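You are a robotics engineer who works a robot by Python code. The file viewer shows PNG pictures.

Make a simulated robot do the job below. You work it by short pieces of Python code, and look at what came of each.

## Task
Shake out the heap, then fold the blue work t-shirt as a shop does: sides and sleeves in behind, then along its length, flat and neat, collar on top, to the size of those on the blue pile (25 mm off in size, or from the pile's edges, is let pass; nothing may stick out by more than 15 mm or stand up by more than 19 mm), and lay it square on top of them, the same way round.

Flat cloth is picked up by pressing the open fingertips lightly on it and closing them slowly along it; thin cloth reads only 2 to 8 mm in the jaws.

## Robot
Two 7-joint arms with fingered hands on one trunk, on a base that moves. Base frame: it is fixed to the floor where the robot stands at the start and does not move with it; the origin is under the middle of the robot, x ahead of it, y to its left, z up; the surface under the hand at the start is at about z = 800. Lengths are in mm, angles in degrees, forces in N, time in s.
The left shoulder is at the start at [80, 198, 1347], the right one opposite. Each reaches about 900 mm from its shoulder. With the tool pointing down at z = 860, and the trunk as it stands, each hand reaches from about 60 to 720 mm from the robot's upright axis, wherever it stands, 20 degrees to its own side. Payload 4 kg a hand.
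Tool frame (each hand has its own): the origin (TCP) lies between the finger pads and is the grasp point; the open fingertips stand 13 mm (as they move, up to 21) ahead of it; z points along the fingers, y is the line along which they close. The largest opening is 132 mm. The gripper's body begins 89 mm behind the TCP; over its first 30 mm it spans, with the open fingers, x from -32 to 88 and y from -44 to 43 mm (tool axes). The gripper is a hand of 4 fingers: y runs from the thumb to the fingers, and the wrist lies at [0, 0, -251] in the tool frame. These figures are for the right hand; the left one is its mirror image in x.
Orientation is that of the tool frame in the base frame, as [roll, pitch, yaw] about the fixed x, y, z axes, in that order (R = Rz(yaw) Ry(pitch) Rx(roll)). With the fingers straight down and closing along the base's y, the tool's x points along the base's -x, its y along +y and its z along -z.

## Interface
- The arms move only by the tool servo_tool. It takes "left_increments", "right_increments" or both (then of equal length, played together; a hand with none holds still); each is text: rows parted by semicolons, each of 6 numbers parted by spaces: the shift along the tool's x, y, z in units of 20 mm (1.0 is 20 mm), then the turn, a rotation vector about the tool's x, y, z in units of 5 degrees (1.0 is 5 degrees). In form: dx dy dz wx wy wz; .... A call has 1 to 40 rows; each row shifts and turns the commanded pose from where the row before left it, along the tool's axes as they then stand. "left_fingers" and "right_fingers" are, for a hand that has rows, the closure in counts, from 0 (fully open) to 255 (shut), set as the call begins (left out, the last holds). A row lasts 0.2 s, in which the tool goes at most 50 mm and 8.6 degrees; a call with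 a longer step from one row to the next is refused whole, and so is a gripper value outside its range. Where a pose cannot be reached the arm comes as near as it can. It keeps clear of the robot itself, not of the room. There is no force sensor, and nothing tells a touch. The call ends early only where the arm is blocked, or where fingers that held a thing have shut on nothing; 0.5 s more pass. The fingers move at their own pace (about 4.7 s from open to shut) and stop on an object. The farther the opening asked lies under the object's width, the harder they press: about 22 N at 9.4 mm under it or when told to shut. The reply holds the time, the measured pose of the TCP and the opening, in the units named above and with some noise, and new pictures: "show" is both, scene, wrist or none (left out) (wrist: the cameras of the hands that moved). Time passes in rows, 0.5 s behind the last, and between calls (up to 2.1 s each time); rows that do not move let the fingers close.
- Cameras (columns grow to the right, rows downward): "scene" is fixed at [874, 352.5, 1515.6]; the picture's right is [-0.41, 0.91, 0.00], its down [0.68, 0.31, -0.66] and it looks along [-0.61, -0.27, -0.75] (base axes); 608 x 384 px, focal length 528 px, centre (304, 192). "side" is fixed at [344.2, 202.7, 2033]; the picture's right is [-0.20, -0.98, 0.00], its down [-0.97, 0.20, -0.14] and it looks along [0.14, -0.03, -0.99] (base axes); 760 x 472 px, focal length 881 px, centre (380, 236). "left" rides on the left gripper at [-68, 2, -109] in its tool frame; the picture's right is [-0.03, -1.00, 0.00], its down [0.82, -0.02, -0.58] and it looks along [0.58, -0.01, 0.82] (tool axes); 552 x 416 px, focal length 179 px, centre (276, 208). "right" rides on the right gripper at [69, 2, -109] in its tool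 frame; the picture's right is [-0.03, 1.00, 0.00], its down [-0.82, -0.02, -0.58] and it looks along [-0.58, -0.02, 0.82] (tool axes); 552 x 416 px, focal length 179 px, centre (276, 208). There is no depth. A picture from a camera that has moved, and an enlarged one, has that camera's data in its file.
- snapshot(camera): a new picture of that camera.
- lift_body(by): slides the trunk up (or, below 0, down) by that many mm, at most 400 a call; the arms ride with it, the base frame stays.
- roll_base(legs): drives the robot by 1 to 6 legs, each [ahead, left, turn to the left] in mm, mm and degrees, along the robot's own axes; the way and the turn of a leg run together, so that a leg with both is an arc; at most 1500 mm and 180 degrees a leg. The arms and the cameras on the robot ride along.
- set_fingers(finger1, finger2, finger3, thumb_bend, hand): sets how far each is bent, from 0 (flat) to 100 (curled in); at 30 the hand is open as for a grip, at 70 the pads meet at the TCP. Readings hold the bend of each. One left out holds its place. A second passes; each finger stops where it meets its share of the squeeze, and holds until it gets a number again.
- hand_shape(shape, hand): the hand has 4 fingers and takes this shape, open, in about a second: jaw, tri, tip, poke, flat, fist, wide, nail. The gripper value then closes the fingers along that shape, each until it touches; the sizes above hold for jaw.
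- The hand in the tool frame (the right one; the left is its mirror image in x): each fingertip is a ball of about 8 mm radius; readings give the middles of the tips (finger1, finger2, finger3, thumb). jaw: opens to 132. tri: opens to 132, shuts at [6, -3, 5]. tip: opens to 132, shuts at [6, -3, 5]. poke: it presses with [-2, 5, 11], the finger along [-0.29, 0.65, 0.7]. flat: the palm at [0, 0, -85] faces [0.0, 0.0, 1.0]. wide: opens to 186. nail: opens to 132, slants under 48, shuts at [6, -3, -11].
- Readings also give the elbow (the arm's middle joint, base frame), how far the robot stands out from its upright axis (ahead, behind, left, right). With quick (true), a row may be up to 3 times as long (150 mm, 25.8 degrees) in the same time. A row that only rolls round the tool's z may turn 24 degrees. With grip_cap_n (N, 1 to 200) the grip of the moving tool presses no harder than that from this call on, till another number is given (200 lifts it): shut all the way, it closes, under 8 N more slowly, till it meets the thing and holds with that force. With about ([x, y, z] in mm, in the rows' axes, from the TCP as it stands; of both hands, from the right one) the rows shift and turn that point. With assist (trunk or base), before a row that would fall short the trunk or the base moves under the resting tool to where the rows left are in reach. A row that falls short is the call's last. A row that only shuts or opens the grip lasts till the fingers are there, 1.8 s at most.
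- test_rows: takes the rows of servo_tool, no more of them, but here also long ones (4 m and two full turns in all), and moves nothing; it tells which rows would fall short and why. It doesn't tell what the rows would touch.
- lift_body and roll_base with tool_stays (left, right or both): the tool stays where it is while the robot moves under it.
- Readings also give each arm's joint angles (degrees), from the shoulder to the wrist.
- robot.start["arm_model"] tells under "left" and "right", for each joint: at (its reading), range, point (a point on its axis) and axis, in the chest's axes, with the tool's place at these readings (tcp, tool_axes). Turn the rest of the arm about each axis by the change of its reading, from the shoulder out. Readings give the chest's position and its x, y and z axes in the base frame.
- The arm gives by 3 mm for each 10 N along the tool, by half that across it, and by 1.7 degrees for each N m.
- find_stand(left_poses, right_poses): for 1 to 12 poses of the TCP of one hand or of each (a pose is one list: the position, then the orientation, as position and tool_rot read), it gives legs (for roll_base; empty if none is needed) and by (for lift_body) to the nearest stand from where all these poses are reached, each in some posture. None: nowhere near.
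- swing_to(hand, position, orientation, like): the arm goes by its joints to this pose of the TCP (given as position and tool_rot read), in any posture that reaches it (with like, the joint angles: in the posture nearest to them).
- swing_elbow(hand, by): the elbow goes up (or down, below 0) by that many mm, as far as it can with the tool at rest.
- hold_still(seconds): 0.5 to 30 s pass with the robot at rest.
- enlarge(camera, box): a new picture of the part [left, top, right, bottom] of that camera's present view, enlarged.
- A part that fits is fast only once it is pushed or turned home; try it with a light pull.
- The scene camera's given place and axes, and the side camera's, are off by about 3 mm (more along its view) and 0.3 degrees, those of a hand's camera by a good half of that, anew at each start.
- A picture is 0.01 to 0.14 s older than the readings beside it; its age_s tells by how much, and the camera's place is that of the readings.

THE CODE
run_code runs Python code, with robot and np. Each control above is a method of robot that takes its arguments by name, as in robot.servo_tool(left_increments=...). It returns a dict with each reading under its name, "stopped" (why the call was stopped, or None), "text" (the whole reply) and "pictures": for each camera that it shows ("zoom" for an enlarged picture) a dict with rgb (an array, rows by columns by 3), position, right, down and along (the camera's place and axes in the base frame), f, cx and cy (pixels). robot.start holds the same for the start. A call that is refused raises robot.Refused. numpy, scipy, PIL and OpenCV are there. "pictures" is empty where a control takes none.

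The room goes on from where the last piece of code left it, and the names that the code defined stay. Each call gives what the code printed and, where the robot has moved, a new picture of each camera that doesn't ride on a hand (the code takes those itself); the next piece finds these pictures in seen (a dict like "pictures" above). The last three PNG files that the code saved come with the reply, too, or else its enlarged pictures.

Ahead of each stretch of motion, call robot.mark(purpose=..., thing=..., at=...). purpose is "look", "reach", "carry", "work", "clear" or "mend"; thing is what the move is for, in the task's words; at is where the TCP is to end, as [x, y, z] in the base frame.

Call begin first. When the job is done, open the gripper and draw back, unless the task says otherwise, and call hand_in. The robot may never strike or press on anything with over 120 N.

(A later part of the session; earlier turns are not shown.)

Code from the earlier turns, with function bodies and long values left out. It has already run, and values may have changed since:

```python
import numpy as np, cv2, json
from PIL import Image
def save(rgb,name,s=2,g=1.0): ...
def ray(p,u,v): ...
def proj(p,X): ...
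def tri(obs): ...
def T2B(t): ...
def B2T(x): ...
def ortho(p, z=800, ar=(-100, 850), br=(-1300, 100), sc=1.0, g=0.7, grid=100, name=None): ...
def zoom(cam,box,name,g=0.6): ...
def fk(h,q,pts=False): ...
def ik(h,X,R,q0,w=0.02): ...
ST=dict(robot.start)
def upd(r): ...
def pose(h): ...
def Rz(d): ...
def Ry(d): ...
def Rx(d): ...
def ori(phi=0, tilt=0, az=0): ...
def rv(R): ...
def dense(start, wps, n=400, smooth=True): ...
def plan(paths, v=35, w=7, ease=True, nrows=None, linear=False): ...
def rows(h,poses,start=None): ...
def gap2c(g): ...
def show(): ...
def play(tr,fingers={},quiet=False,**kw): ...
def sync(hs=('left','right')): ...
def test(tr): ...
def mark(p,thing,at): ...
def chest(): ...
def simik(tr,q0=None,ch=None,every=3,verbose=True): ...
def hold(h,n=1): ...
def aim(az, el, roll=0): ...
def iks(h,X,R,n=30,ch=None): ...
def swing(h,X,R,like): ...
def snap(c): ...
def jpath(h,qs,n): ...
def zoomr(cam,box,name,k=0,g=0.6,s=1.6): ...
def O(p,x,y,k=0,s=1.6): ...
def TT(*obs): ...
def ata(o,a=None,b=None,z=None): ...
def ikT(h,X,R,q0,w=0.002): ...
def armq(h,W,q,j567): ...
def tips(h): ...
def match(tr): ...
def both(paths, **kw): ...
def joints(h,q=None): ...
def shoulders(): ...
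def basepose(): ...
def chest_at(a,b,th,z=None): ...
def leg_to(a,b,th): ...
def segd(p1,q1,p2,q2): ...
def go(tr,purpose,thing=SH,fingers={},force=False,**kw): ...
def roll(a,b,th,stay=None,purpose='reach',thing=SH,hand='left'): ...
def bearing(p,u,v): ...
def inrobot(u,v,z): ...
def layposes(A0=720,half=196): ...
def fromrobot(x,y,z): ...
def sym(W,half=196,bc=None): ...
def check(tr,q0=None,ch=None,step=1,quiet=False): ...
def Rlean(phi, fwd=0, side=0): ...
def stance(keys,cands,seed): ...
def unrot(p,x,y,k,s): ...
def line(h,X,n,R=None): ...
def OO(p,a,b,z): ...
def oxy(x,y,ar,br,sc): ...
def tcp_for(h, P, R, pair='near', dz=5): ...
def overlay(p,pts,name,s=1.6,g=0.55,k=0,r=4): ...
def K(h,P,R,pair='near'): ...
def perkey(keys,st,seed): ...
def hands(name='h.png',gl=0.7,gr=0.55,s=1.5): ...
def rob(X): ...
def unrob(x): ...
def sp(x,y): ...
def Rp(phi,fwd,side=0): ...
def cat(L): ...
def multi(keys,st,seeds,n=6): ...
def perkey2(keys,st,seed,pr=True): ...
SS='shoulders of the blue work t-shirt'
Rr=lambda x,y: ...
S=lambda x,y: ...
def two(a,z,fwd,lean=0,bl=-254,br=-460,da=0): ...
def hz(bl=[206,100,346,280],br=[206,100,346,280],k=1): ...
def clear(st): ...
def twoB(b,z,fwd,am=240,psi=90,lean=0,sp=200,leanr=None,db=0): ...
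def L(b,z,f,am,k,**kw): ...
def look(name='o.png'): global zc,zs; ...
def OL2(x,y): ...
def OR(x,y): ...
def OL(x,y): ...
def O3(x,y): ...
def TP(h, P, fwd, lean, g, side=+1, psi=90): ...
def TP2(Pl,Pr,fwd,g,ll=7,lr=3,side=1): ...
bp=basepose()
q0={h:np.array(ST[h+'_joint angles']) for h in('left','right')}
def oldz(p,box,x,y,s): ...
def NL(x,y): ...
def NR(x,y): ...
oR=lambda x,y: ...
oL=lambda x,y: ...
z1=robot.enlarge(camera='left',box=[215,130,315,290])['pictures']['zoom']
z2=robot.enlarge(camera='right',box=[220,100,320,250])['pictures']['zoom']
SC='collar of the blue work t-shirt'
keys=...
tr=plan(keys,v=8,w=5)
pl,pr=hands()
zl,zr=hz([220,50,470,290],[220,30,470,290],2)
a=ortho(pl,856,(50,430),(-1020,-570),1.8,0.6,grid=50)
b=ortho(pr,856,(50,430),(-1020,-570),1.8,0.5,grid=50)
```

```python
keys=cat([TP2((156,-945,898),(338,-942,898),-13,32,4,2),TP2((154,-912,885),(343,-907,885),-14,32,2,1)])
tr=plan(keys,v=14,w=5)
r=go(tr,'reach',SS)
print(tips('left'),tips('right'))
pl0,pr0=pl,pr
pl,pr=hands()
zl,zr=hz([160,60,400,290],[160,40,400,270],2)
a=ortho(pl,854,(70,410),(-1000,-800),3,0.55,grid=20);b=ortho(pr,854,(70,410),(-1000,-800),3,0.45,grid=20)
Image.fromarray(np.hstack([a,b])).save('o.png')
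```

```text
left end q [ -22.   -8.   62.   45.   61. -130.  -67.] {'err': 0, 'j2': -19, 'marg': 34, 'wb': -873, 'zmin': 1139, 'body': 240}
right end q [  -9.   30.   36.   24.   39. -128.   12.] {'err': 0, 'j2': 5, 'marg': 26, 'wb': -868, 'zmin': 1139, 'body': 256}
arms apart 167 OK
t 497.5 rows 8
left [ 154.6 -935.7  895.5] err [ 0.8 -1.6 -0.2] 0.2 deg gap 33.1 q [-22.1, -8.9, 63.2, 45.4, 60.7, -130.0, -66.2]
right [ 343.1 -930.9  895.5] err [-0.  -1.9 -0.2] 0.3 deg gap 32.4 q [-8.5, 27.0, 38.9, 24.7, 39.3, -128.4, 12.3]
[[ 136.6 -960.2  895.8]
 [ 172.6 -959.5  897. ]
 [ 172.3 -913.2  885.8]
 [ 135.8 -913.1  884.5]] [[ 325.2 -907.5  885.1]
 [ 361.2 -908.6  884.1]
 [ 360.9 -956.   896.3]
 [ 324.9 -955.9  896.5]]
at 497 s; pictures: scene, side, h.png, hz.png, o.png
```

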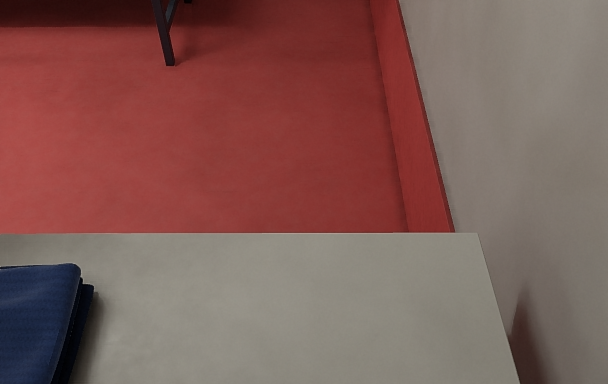

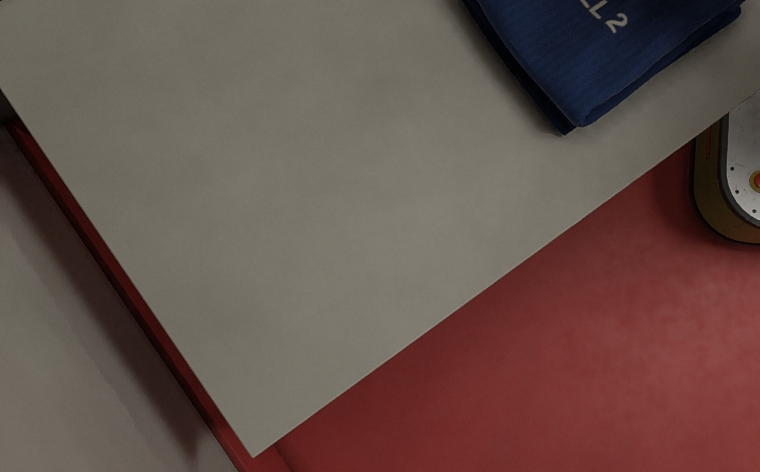

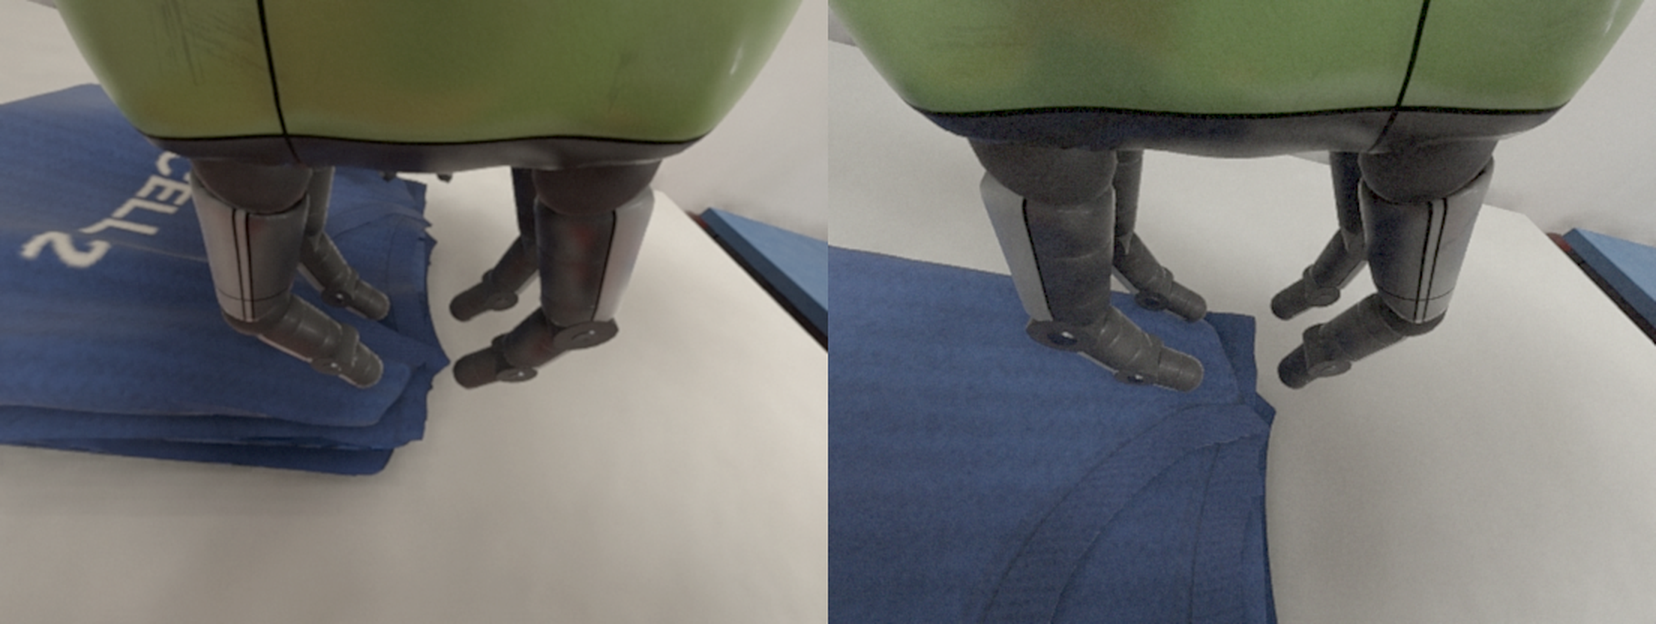

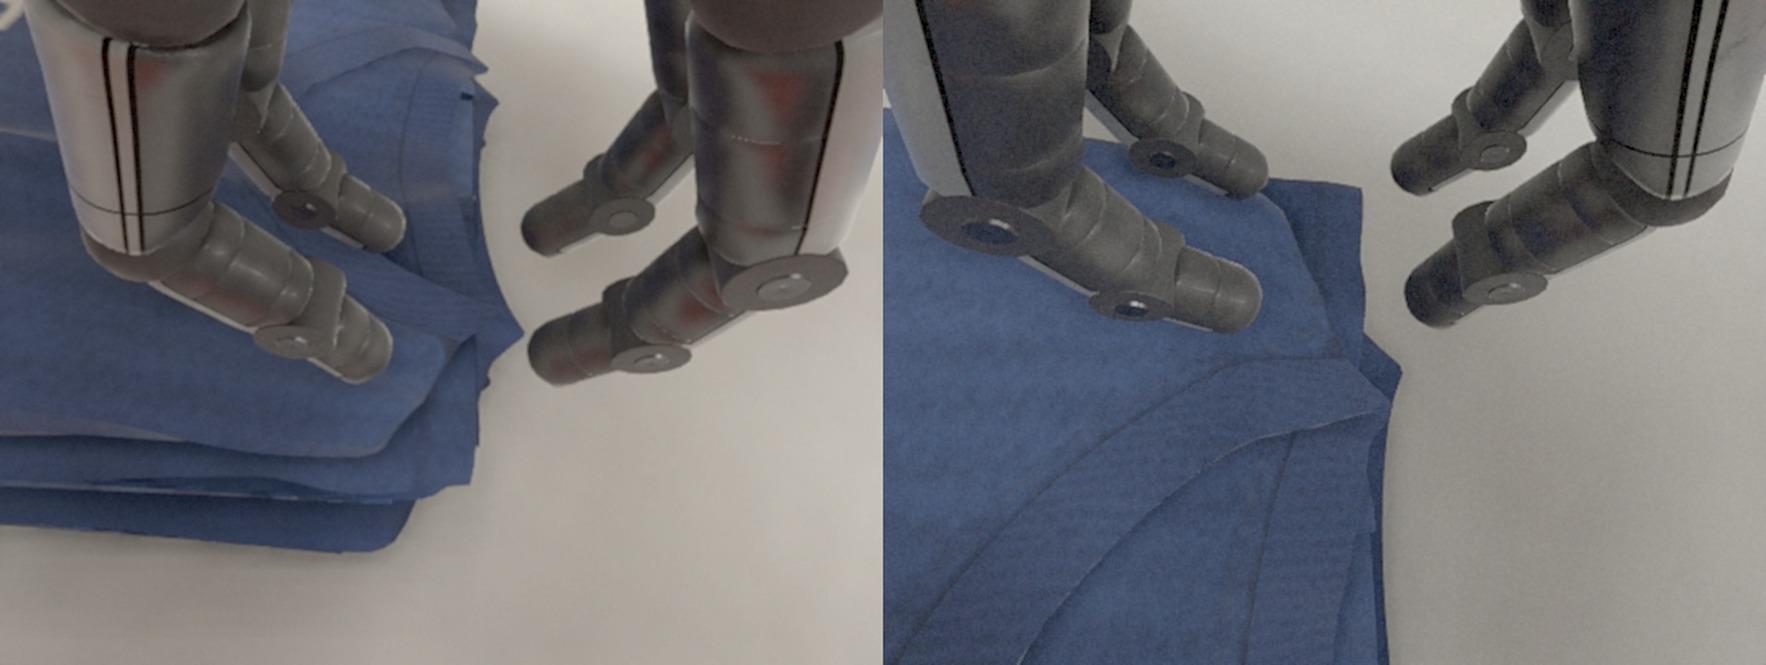

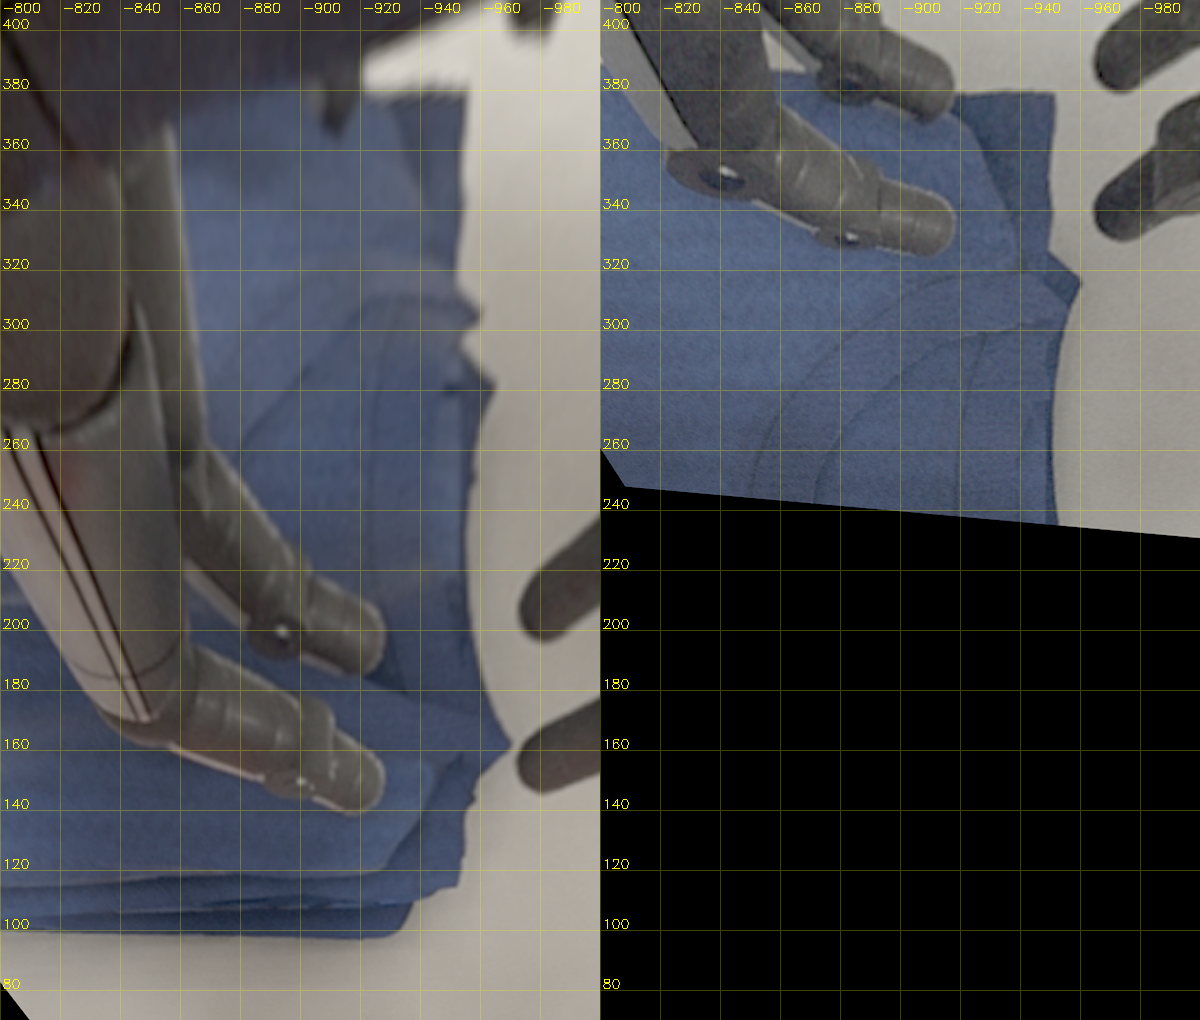

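```python
tr=plan(cat([TP2((154,-910,855),(343,-903,855),-14,32,2,1)]),v=9,w=5)
r=go(tr,'reach',SS)
print(tips('left'),tips('right'))
def collar(name='o.png',z=852):
    global pl,pr
    pl=snap('left');pr=snap('right')
    zl=robot.enlarge(camera='left',box=[200,70,400,290])['pictures']['zoom'];zr=robot.enlarge(camera='right',box=[200,40,400,270])['pictures']['zoom']
    a=ortho(zl,z,(80,400),(-1000,-820),3,0.55,grid=20);b=ortho(zr,z,(80,400),(-1000,-820),3,0.45,grid=20)
    Image.fromarray(np.hstack([a,b])).save(name)
collar()
zl,zr=hz([160,60,400,290],[160,40,400,270],2)
```

```text
left end q [ -21.   -6.   57.   45.   57. -125.  -71.] {'err': 0, 'j2': -8, 'marg': 34, 'wb': -871, 'zmin': 1109, 'body': 240}
right end q [  -9.   33.   28.   23.   34. -120.    8.] {'err': 0, 'j2': 30, 'marg': 37, 'wb': -864, 'zmin': 1109, 'body': 295}
arms apart 168 OK
t 499.0 rows 6
left [ 154.9 -933.8  866.8] err [ 1.1 -1.7  1.1] 0.2 deg gap 32.8 q [-21.9, -6.9, 57.6, 45.4, 57.1, -124.6, -70.7]
right [ 342.8 -926.2  866.4] err [-0.3 -1.1  0.7] 0.4 deg gap 32.4 q [-8.8, 31.1, 30.9, 24.2, 35.1, -121.3, 8.7]
[[ 136.9 -958.3  867.1]
 [ 172.9 -957.6  868.3]
 [ 172.6 -911.2  857.1]
 [ 136.  -912.4  854.9]] [[ 324.7 -903.4  856.3]
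 [ 360.9 -903.9  855. ]
 [ 360.6 -951.2  867.2]
 [ 324.6 -951.2  867.3]]
at 499 s; pictures: scene, side, o.png, hz.png
```

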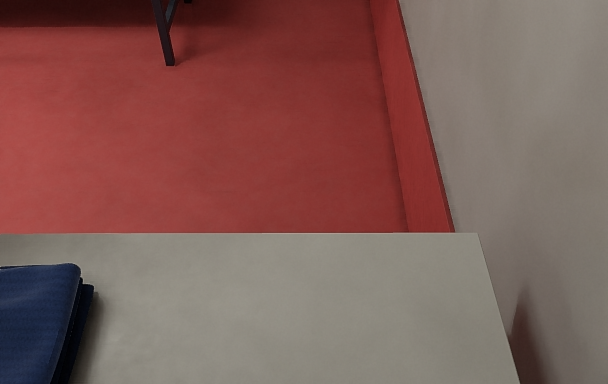

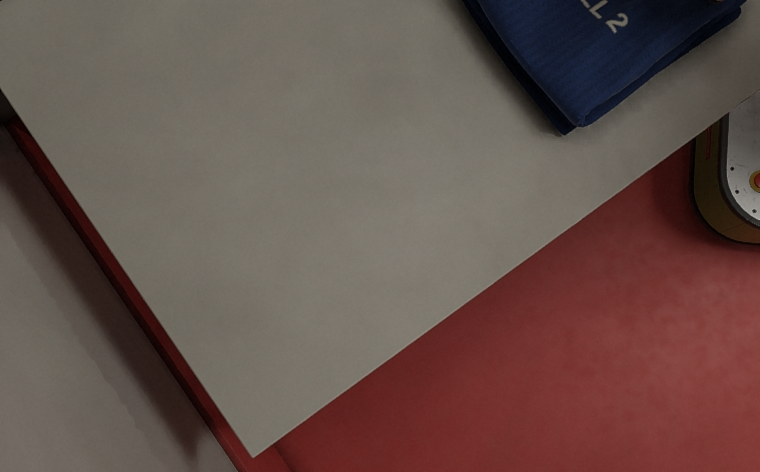

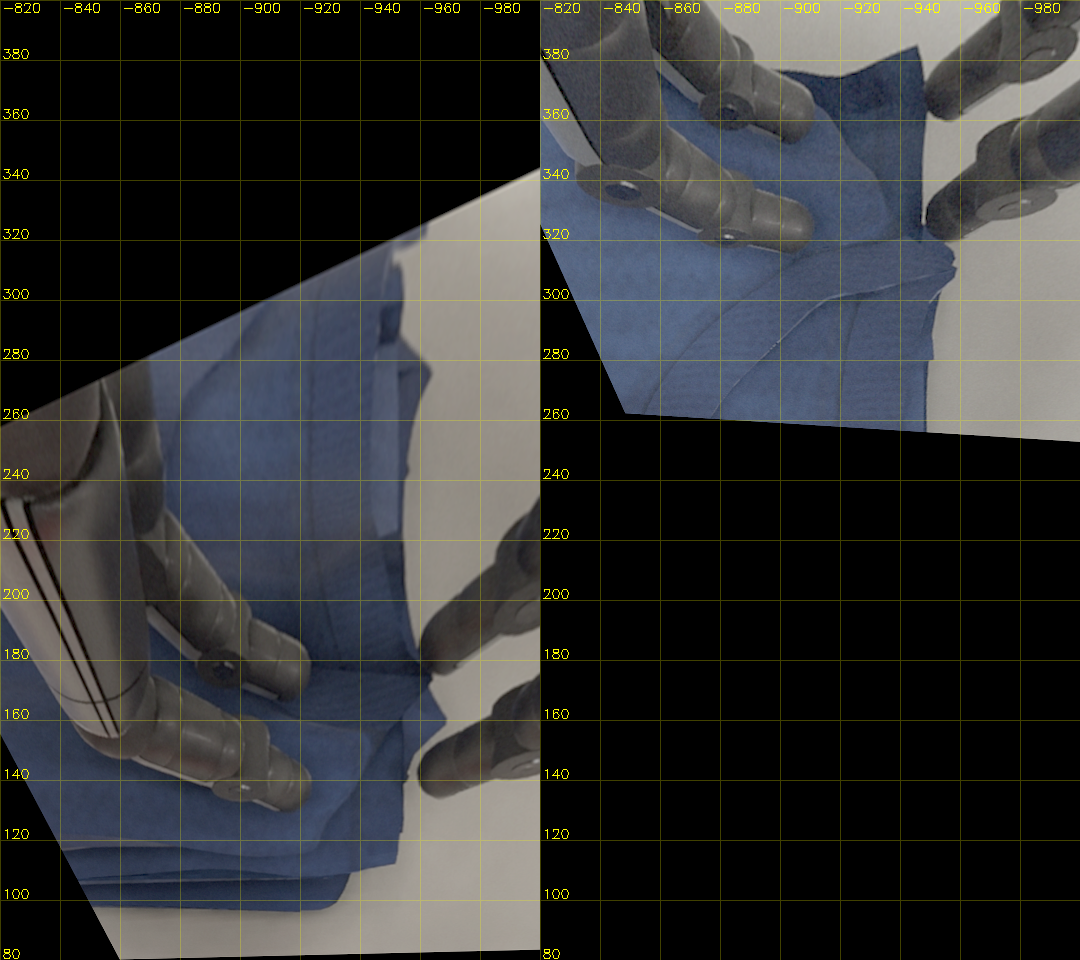

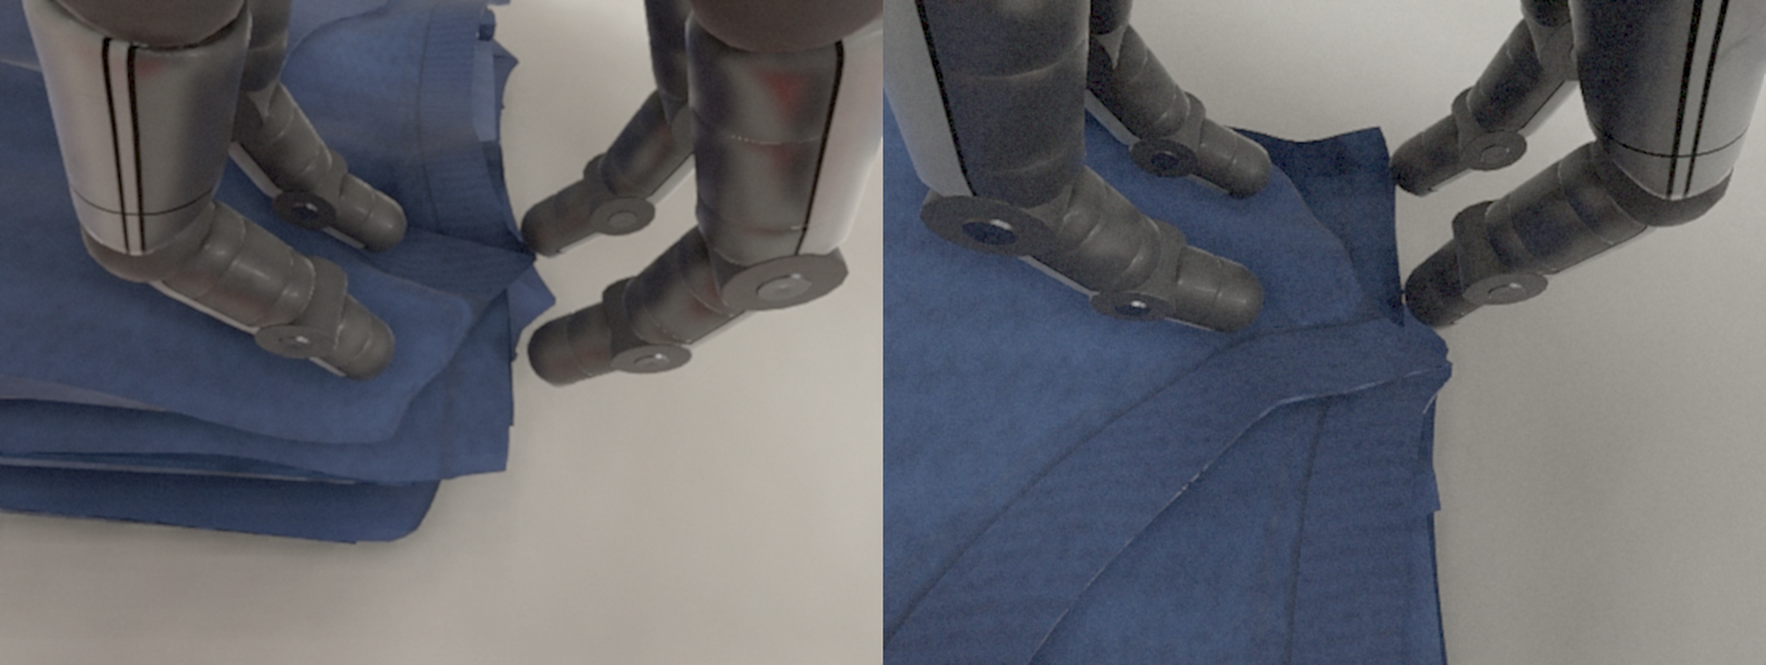

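```python
tr=plan(cat([TP2((151,-921,855),(340,-916,855),-14,32,2,1)]),v=3.5,w=5,ease=False)
r=go(tr,'work',SS)
print(tips('left'),tips('right'))
collar();look('o2.png')
zl,zr=hz([160,60,400,290],[160,40,400,270],2)
```

```text
left end q [ -22.   -8.   58.   46.   57. -125.  -70.] {'err': 0, 'j2': -8, 'marg': 39, 'wb': -874, 'zmin': 1109, 'body': 241}
right end q [  -9.   28.   33.   25.   36. -123.    9.] {'err': 0, 'j2': 28, 'marg': 41, 'wb': -868, 'zmin': 1109, 'body': 293}
arms apart 168 OK
t 500.2 rows 4
left [ 151.6 -944.3  866.4] err [ 0.8 -1.2  0.7] 0.3 deg gap 32.8 q [-23.0, -9.1, 58.9, 46.8, 57.1, -124.6, -69.5]
right [ 340.2 -938.6  866.7] err [ 0.1 -0.5  1. ] 0.2 deg gap 31.7 q [-8.4, 26.1, 35.6, 25.9, 36.3, -123.7, 9.5]
[[ 133.6 -968.9  866.7]
 [ 169.6 -968.2  867.9]
 [ 169.3 -921.8  856.7]
 [ 133.1 -922.2  855.7]] [[ 321.8 -915.3  856.2]
 [ 358.1 -916.   854.8]
 [ 358.  -963.7  867.6]
 [ 322.  -963.6  867.7]]
at 500 s; pictures: scene, side, o.png, o2.png, hz.png
```

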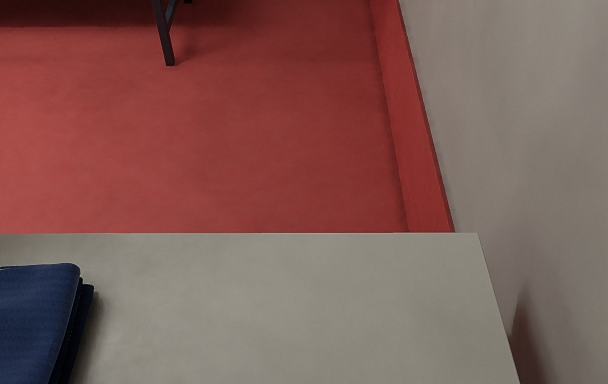

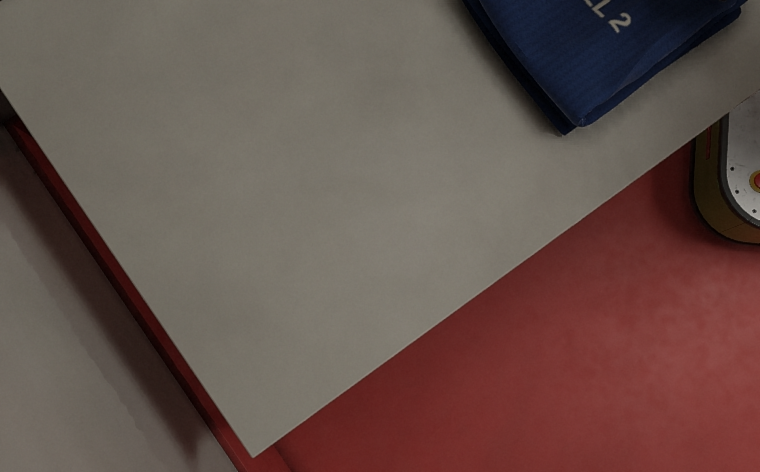

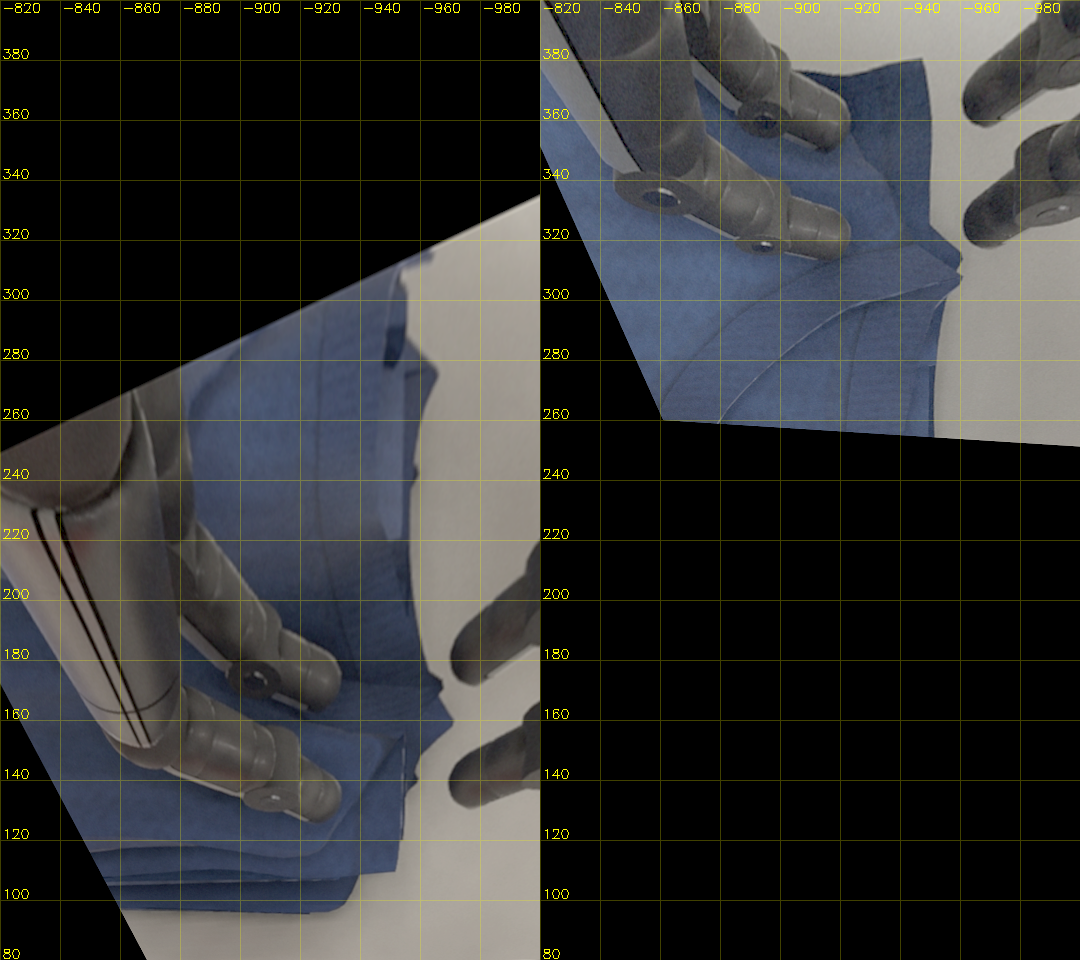

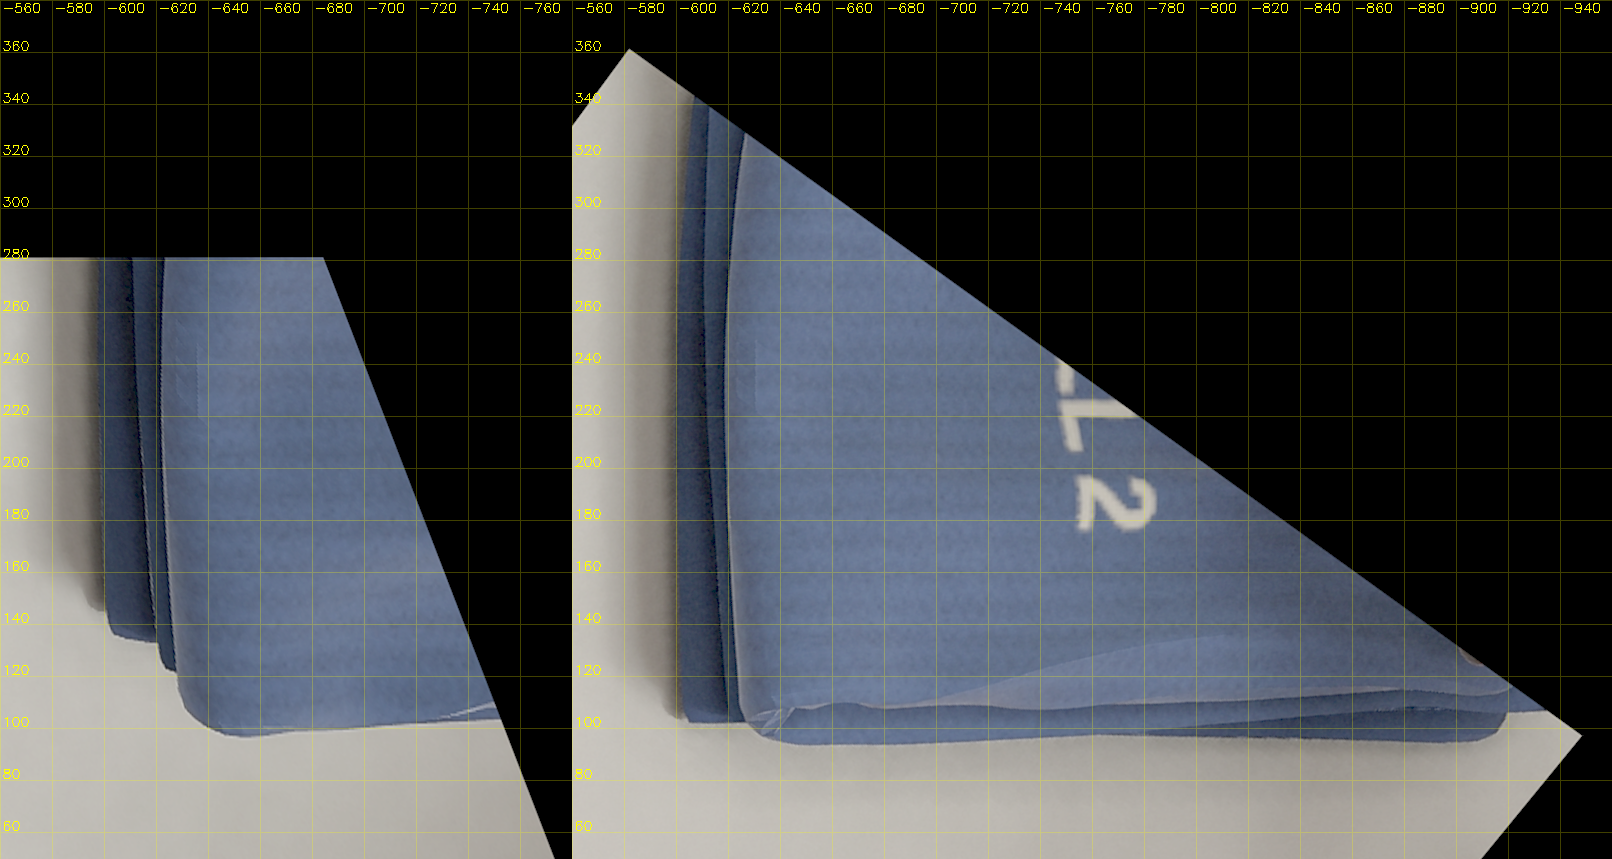

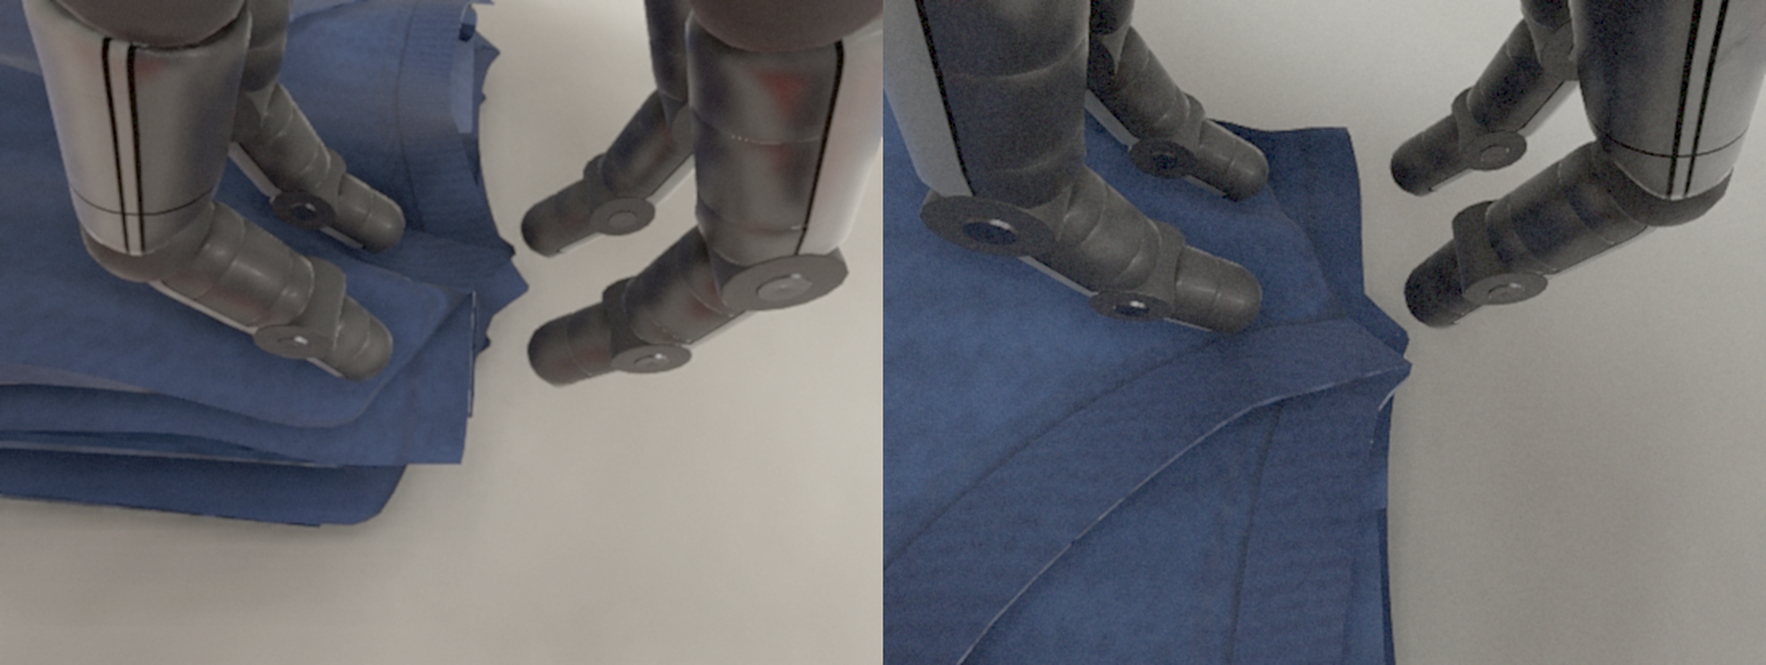

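```python
tr=plan(cat([TP2((151,-920,852.6),(340,-914.5,852.6),-14,32,2,1)]),nrows=2,ease=False)
for h in tr:
    e=TP2((148,-930,852.6),(337,-925,852.6),-14,32,2,1)[h];x0=tr[h][-1][0]
    tr[h]+=[(x0+(e[0]-x0)*k/4,e[1]) for k in range(1,5)]
r=go(tr,'work',SS)
print(tips('left'),tips('right'))
collar();look('o2.png')
zl,zr=hz([160,60,400,290],[160,40,400,270],2)
```

```text
left end q [ -23.  -10.   59.   47.   57. -124.  -69.] {'err': 0, 'j2': -10, 'marg': 40, 'wb': -881, 'zmin': 1107, 'body': 240}
right end q [  -8.   24.   36.   27.   36. -124.   10.] {'err': 0, 'j2': 24, 'marg': 40, 'wb': -876, 'zmin': 1107, 'body': 287}
arms apart 167 OK
t 502.0 rows 6
left [ 149.2 -952.8  865.2] err [ 1.3 -0.7  1.9] 0.4 deg gap 33.5 q [-24.0, -10.6, 59.5, 47.7, 56.8, -124.3, -68.9]
right [ 336.6 -947.6  865.3] err [-0.5 -0.6  2. ] 0.2 deg gap 31.0 q [-8.1, 22.7, 38.4, 27.3, 37.1, -125.0, 9.9]
[[ 131.1 -977.3  865.4]
 [ 167.1 -976.6  866.6]
 [ 167.5 -930.1  856.7]
 [ 130.7 -930.6  854.6]] [[ 318.1 -926.3  854.2]
 [ 353.8 -926.8  854.8]
 [ 354.4 -972.7  866.2]
 [ 318.4 -972.6  866.3]]
at 502 s; pictures: scene, side, o.png, o2.png, hz.png
```

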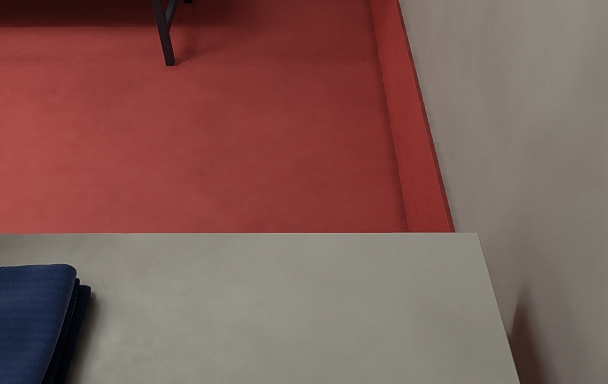

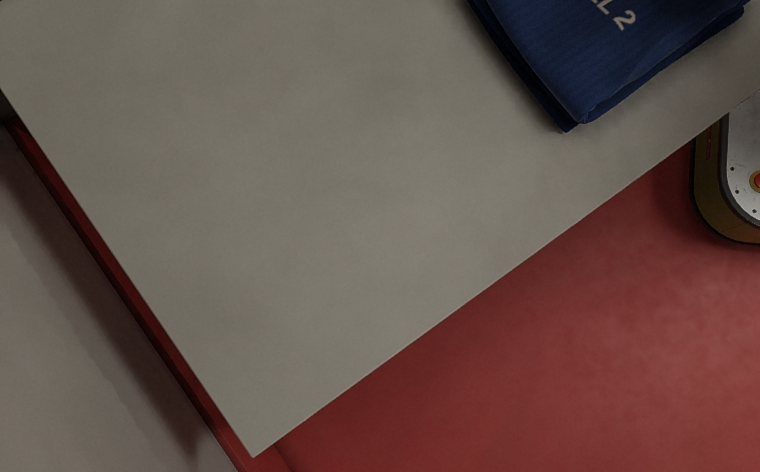

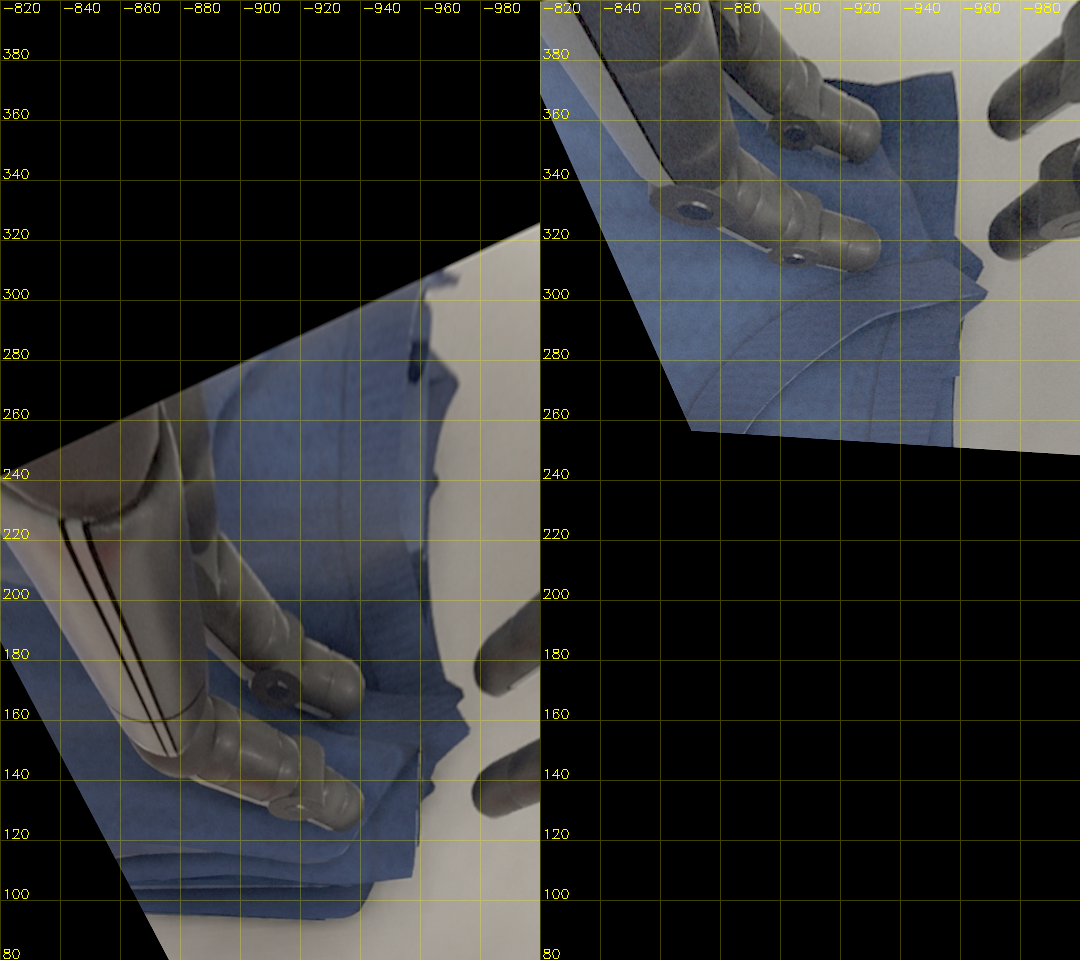

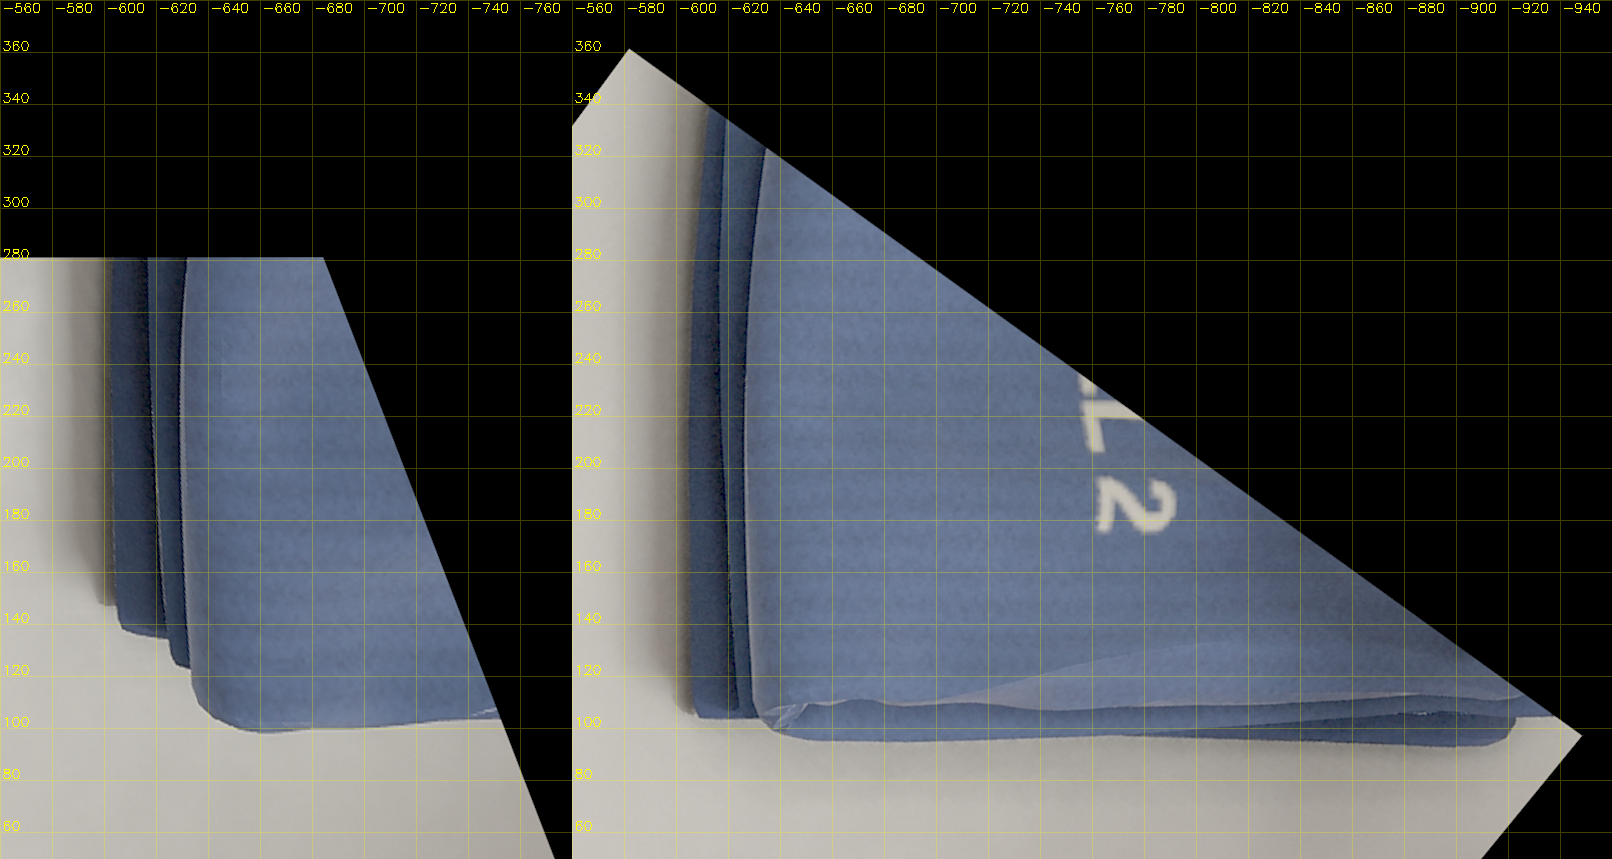

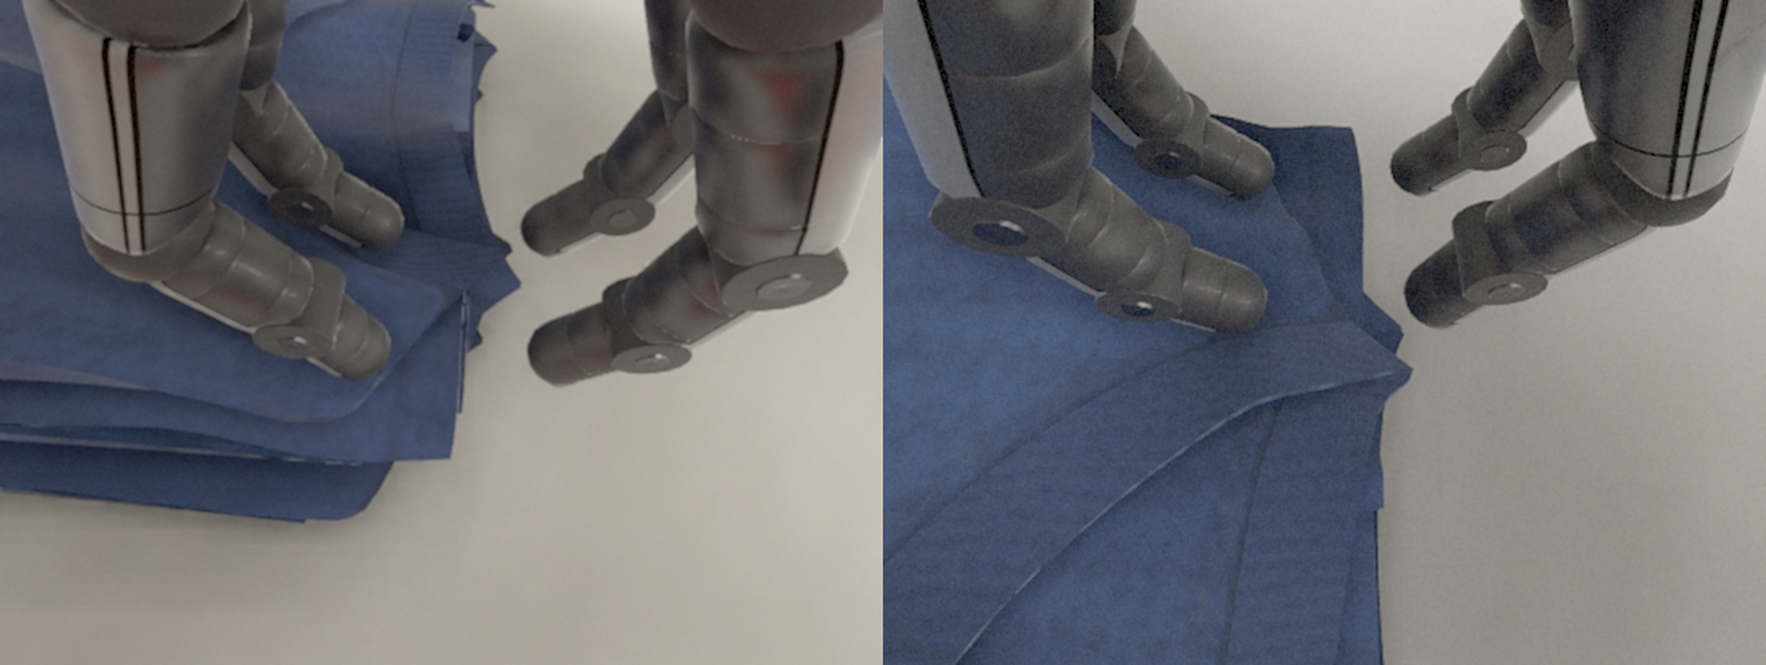

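```python
tr=plan(cat([TP2((148,-930,854.1),(337,-925,854.1),-14,32,2,1)]),nrows=2,ease=False)
for h in tr:
    e=TP2((147,-939,854.1),(335,-935,854.1),-14,32,2,1)[h];x0=tr[h][-1][0]
    tr[h]+=[(x0+(e[0]-x0)*k/4,e[1]) for k in range(1,5)]
r=go(tr,'work',SS)
print(tips('left'),tips('right'))
collar();look('o2.png')
zl,zr=hz([160,60,400,290],[160,40,400,270],2)
```

```text
left end q [ -24.  -11.   60.   48.   57. -124.  -68.] {'err': 0, 'j2': -11, 'marg': 40, 'wb': -891, 'zmin': 1108, 'body': 240}
right end q [  -8.   21.   40.   28.   37. -126.   10.] {'err': 0, 'j2': 21, 'marg': 38, 'wb': -886, 'zmin': 1108, 'body': 281}
arms apart 166 OK
t 503.8 rows 6
left [ 147.6 -962.7  865.6] err [ 0.7 -1.6  0.8] 0.3 deg gap 32.0 q [-25.1, -12.1, 60.4, 48.4, 57.0, -124.2, -67.6]
right [ 335.1 -957.7  866. ] err [ 0.1 -0.7  1.2] 0.1 deg gap 32.0 q [-7.7, 19.3, 41.5, 28.7, 37.8, -126.6, 10.3]
[[ 129.6 -987.2  865.9]
 [ 165.5 -986.5  867.1]
 [ 166.4 -940.5  856.2]
 [ 129.1 -940.6  854.9]] [[ 317.6 -935.6  854.6]
 [ 353.  -934.8  854.7]
 [ 352.9 -982.8  866.9]
 [ 316.9 -982.7  867.1]]
at 504 s; pictures: scene, side, o.png, o2.png, hz.png
```

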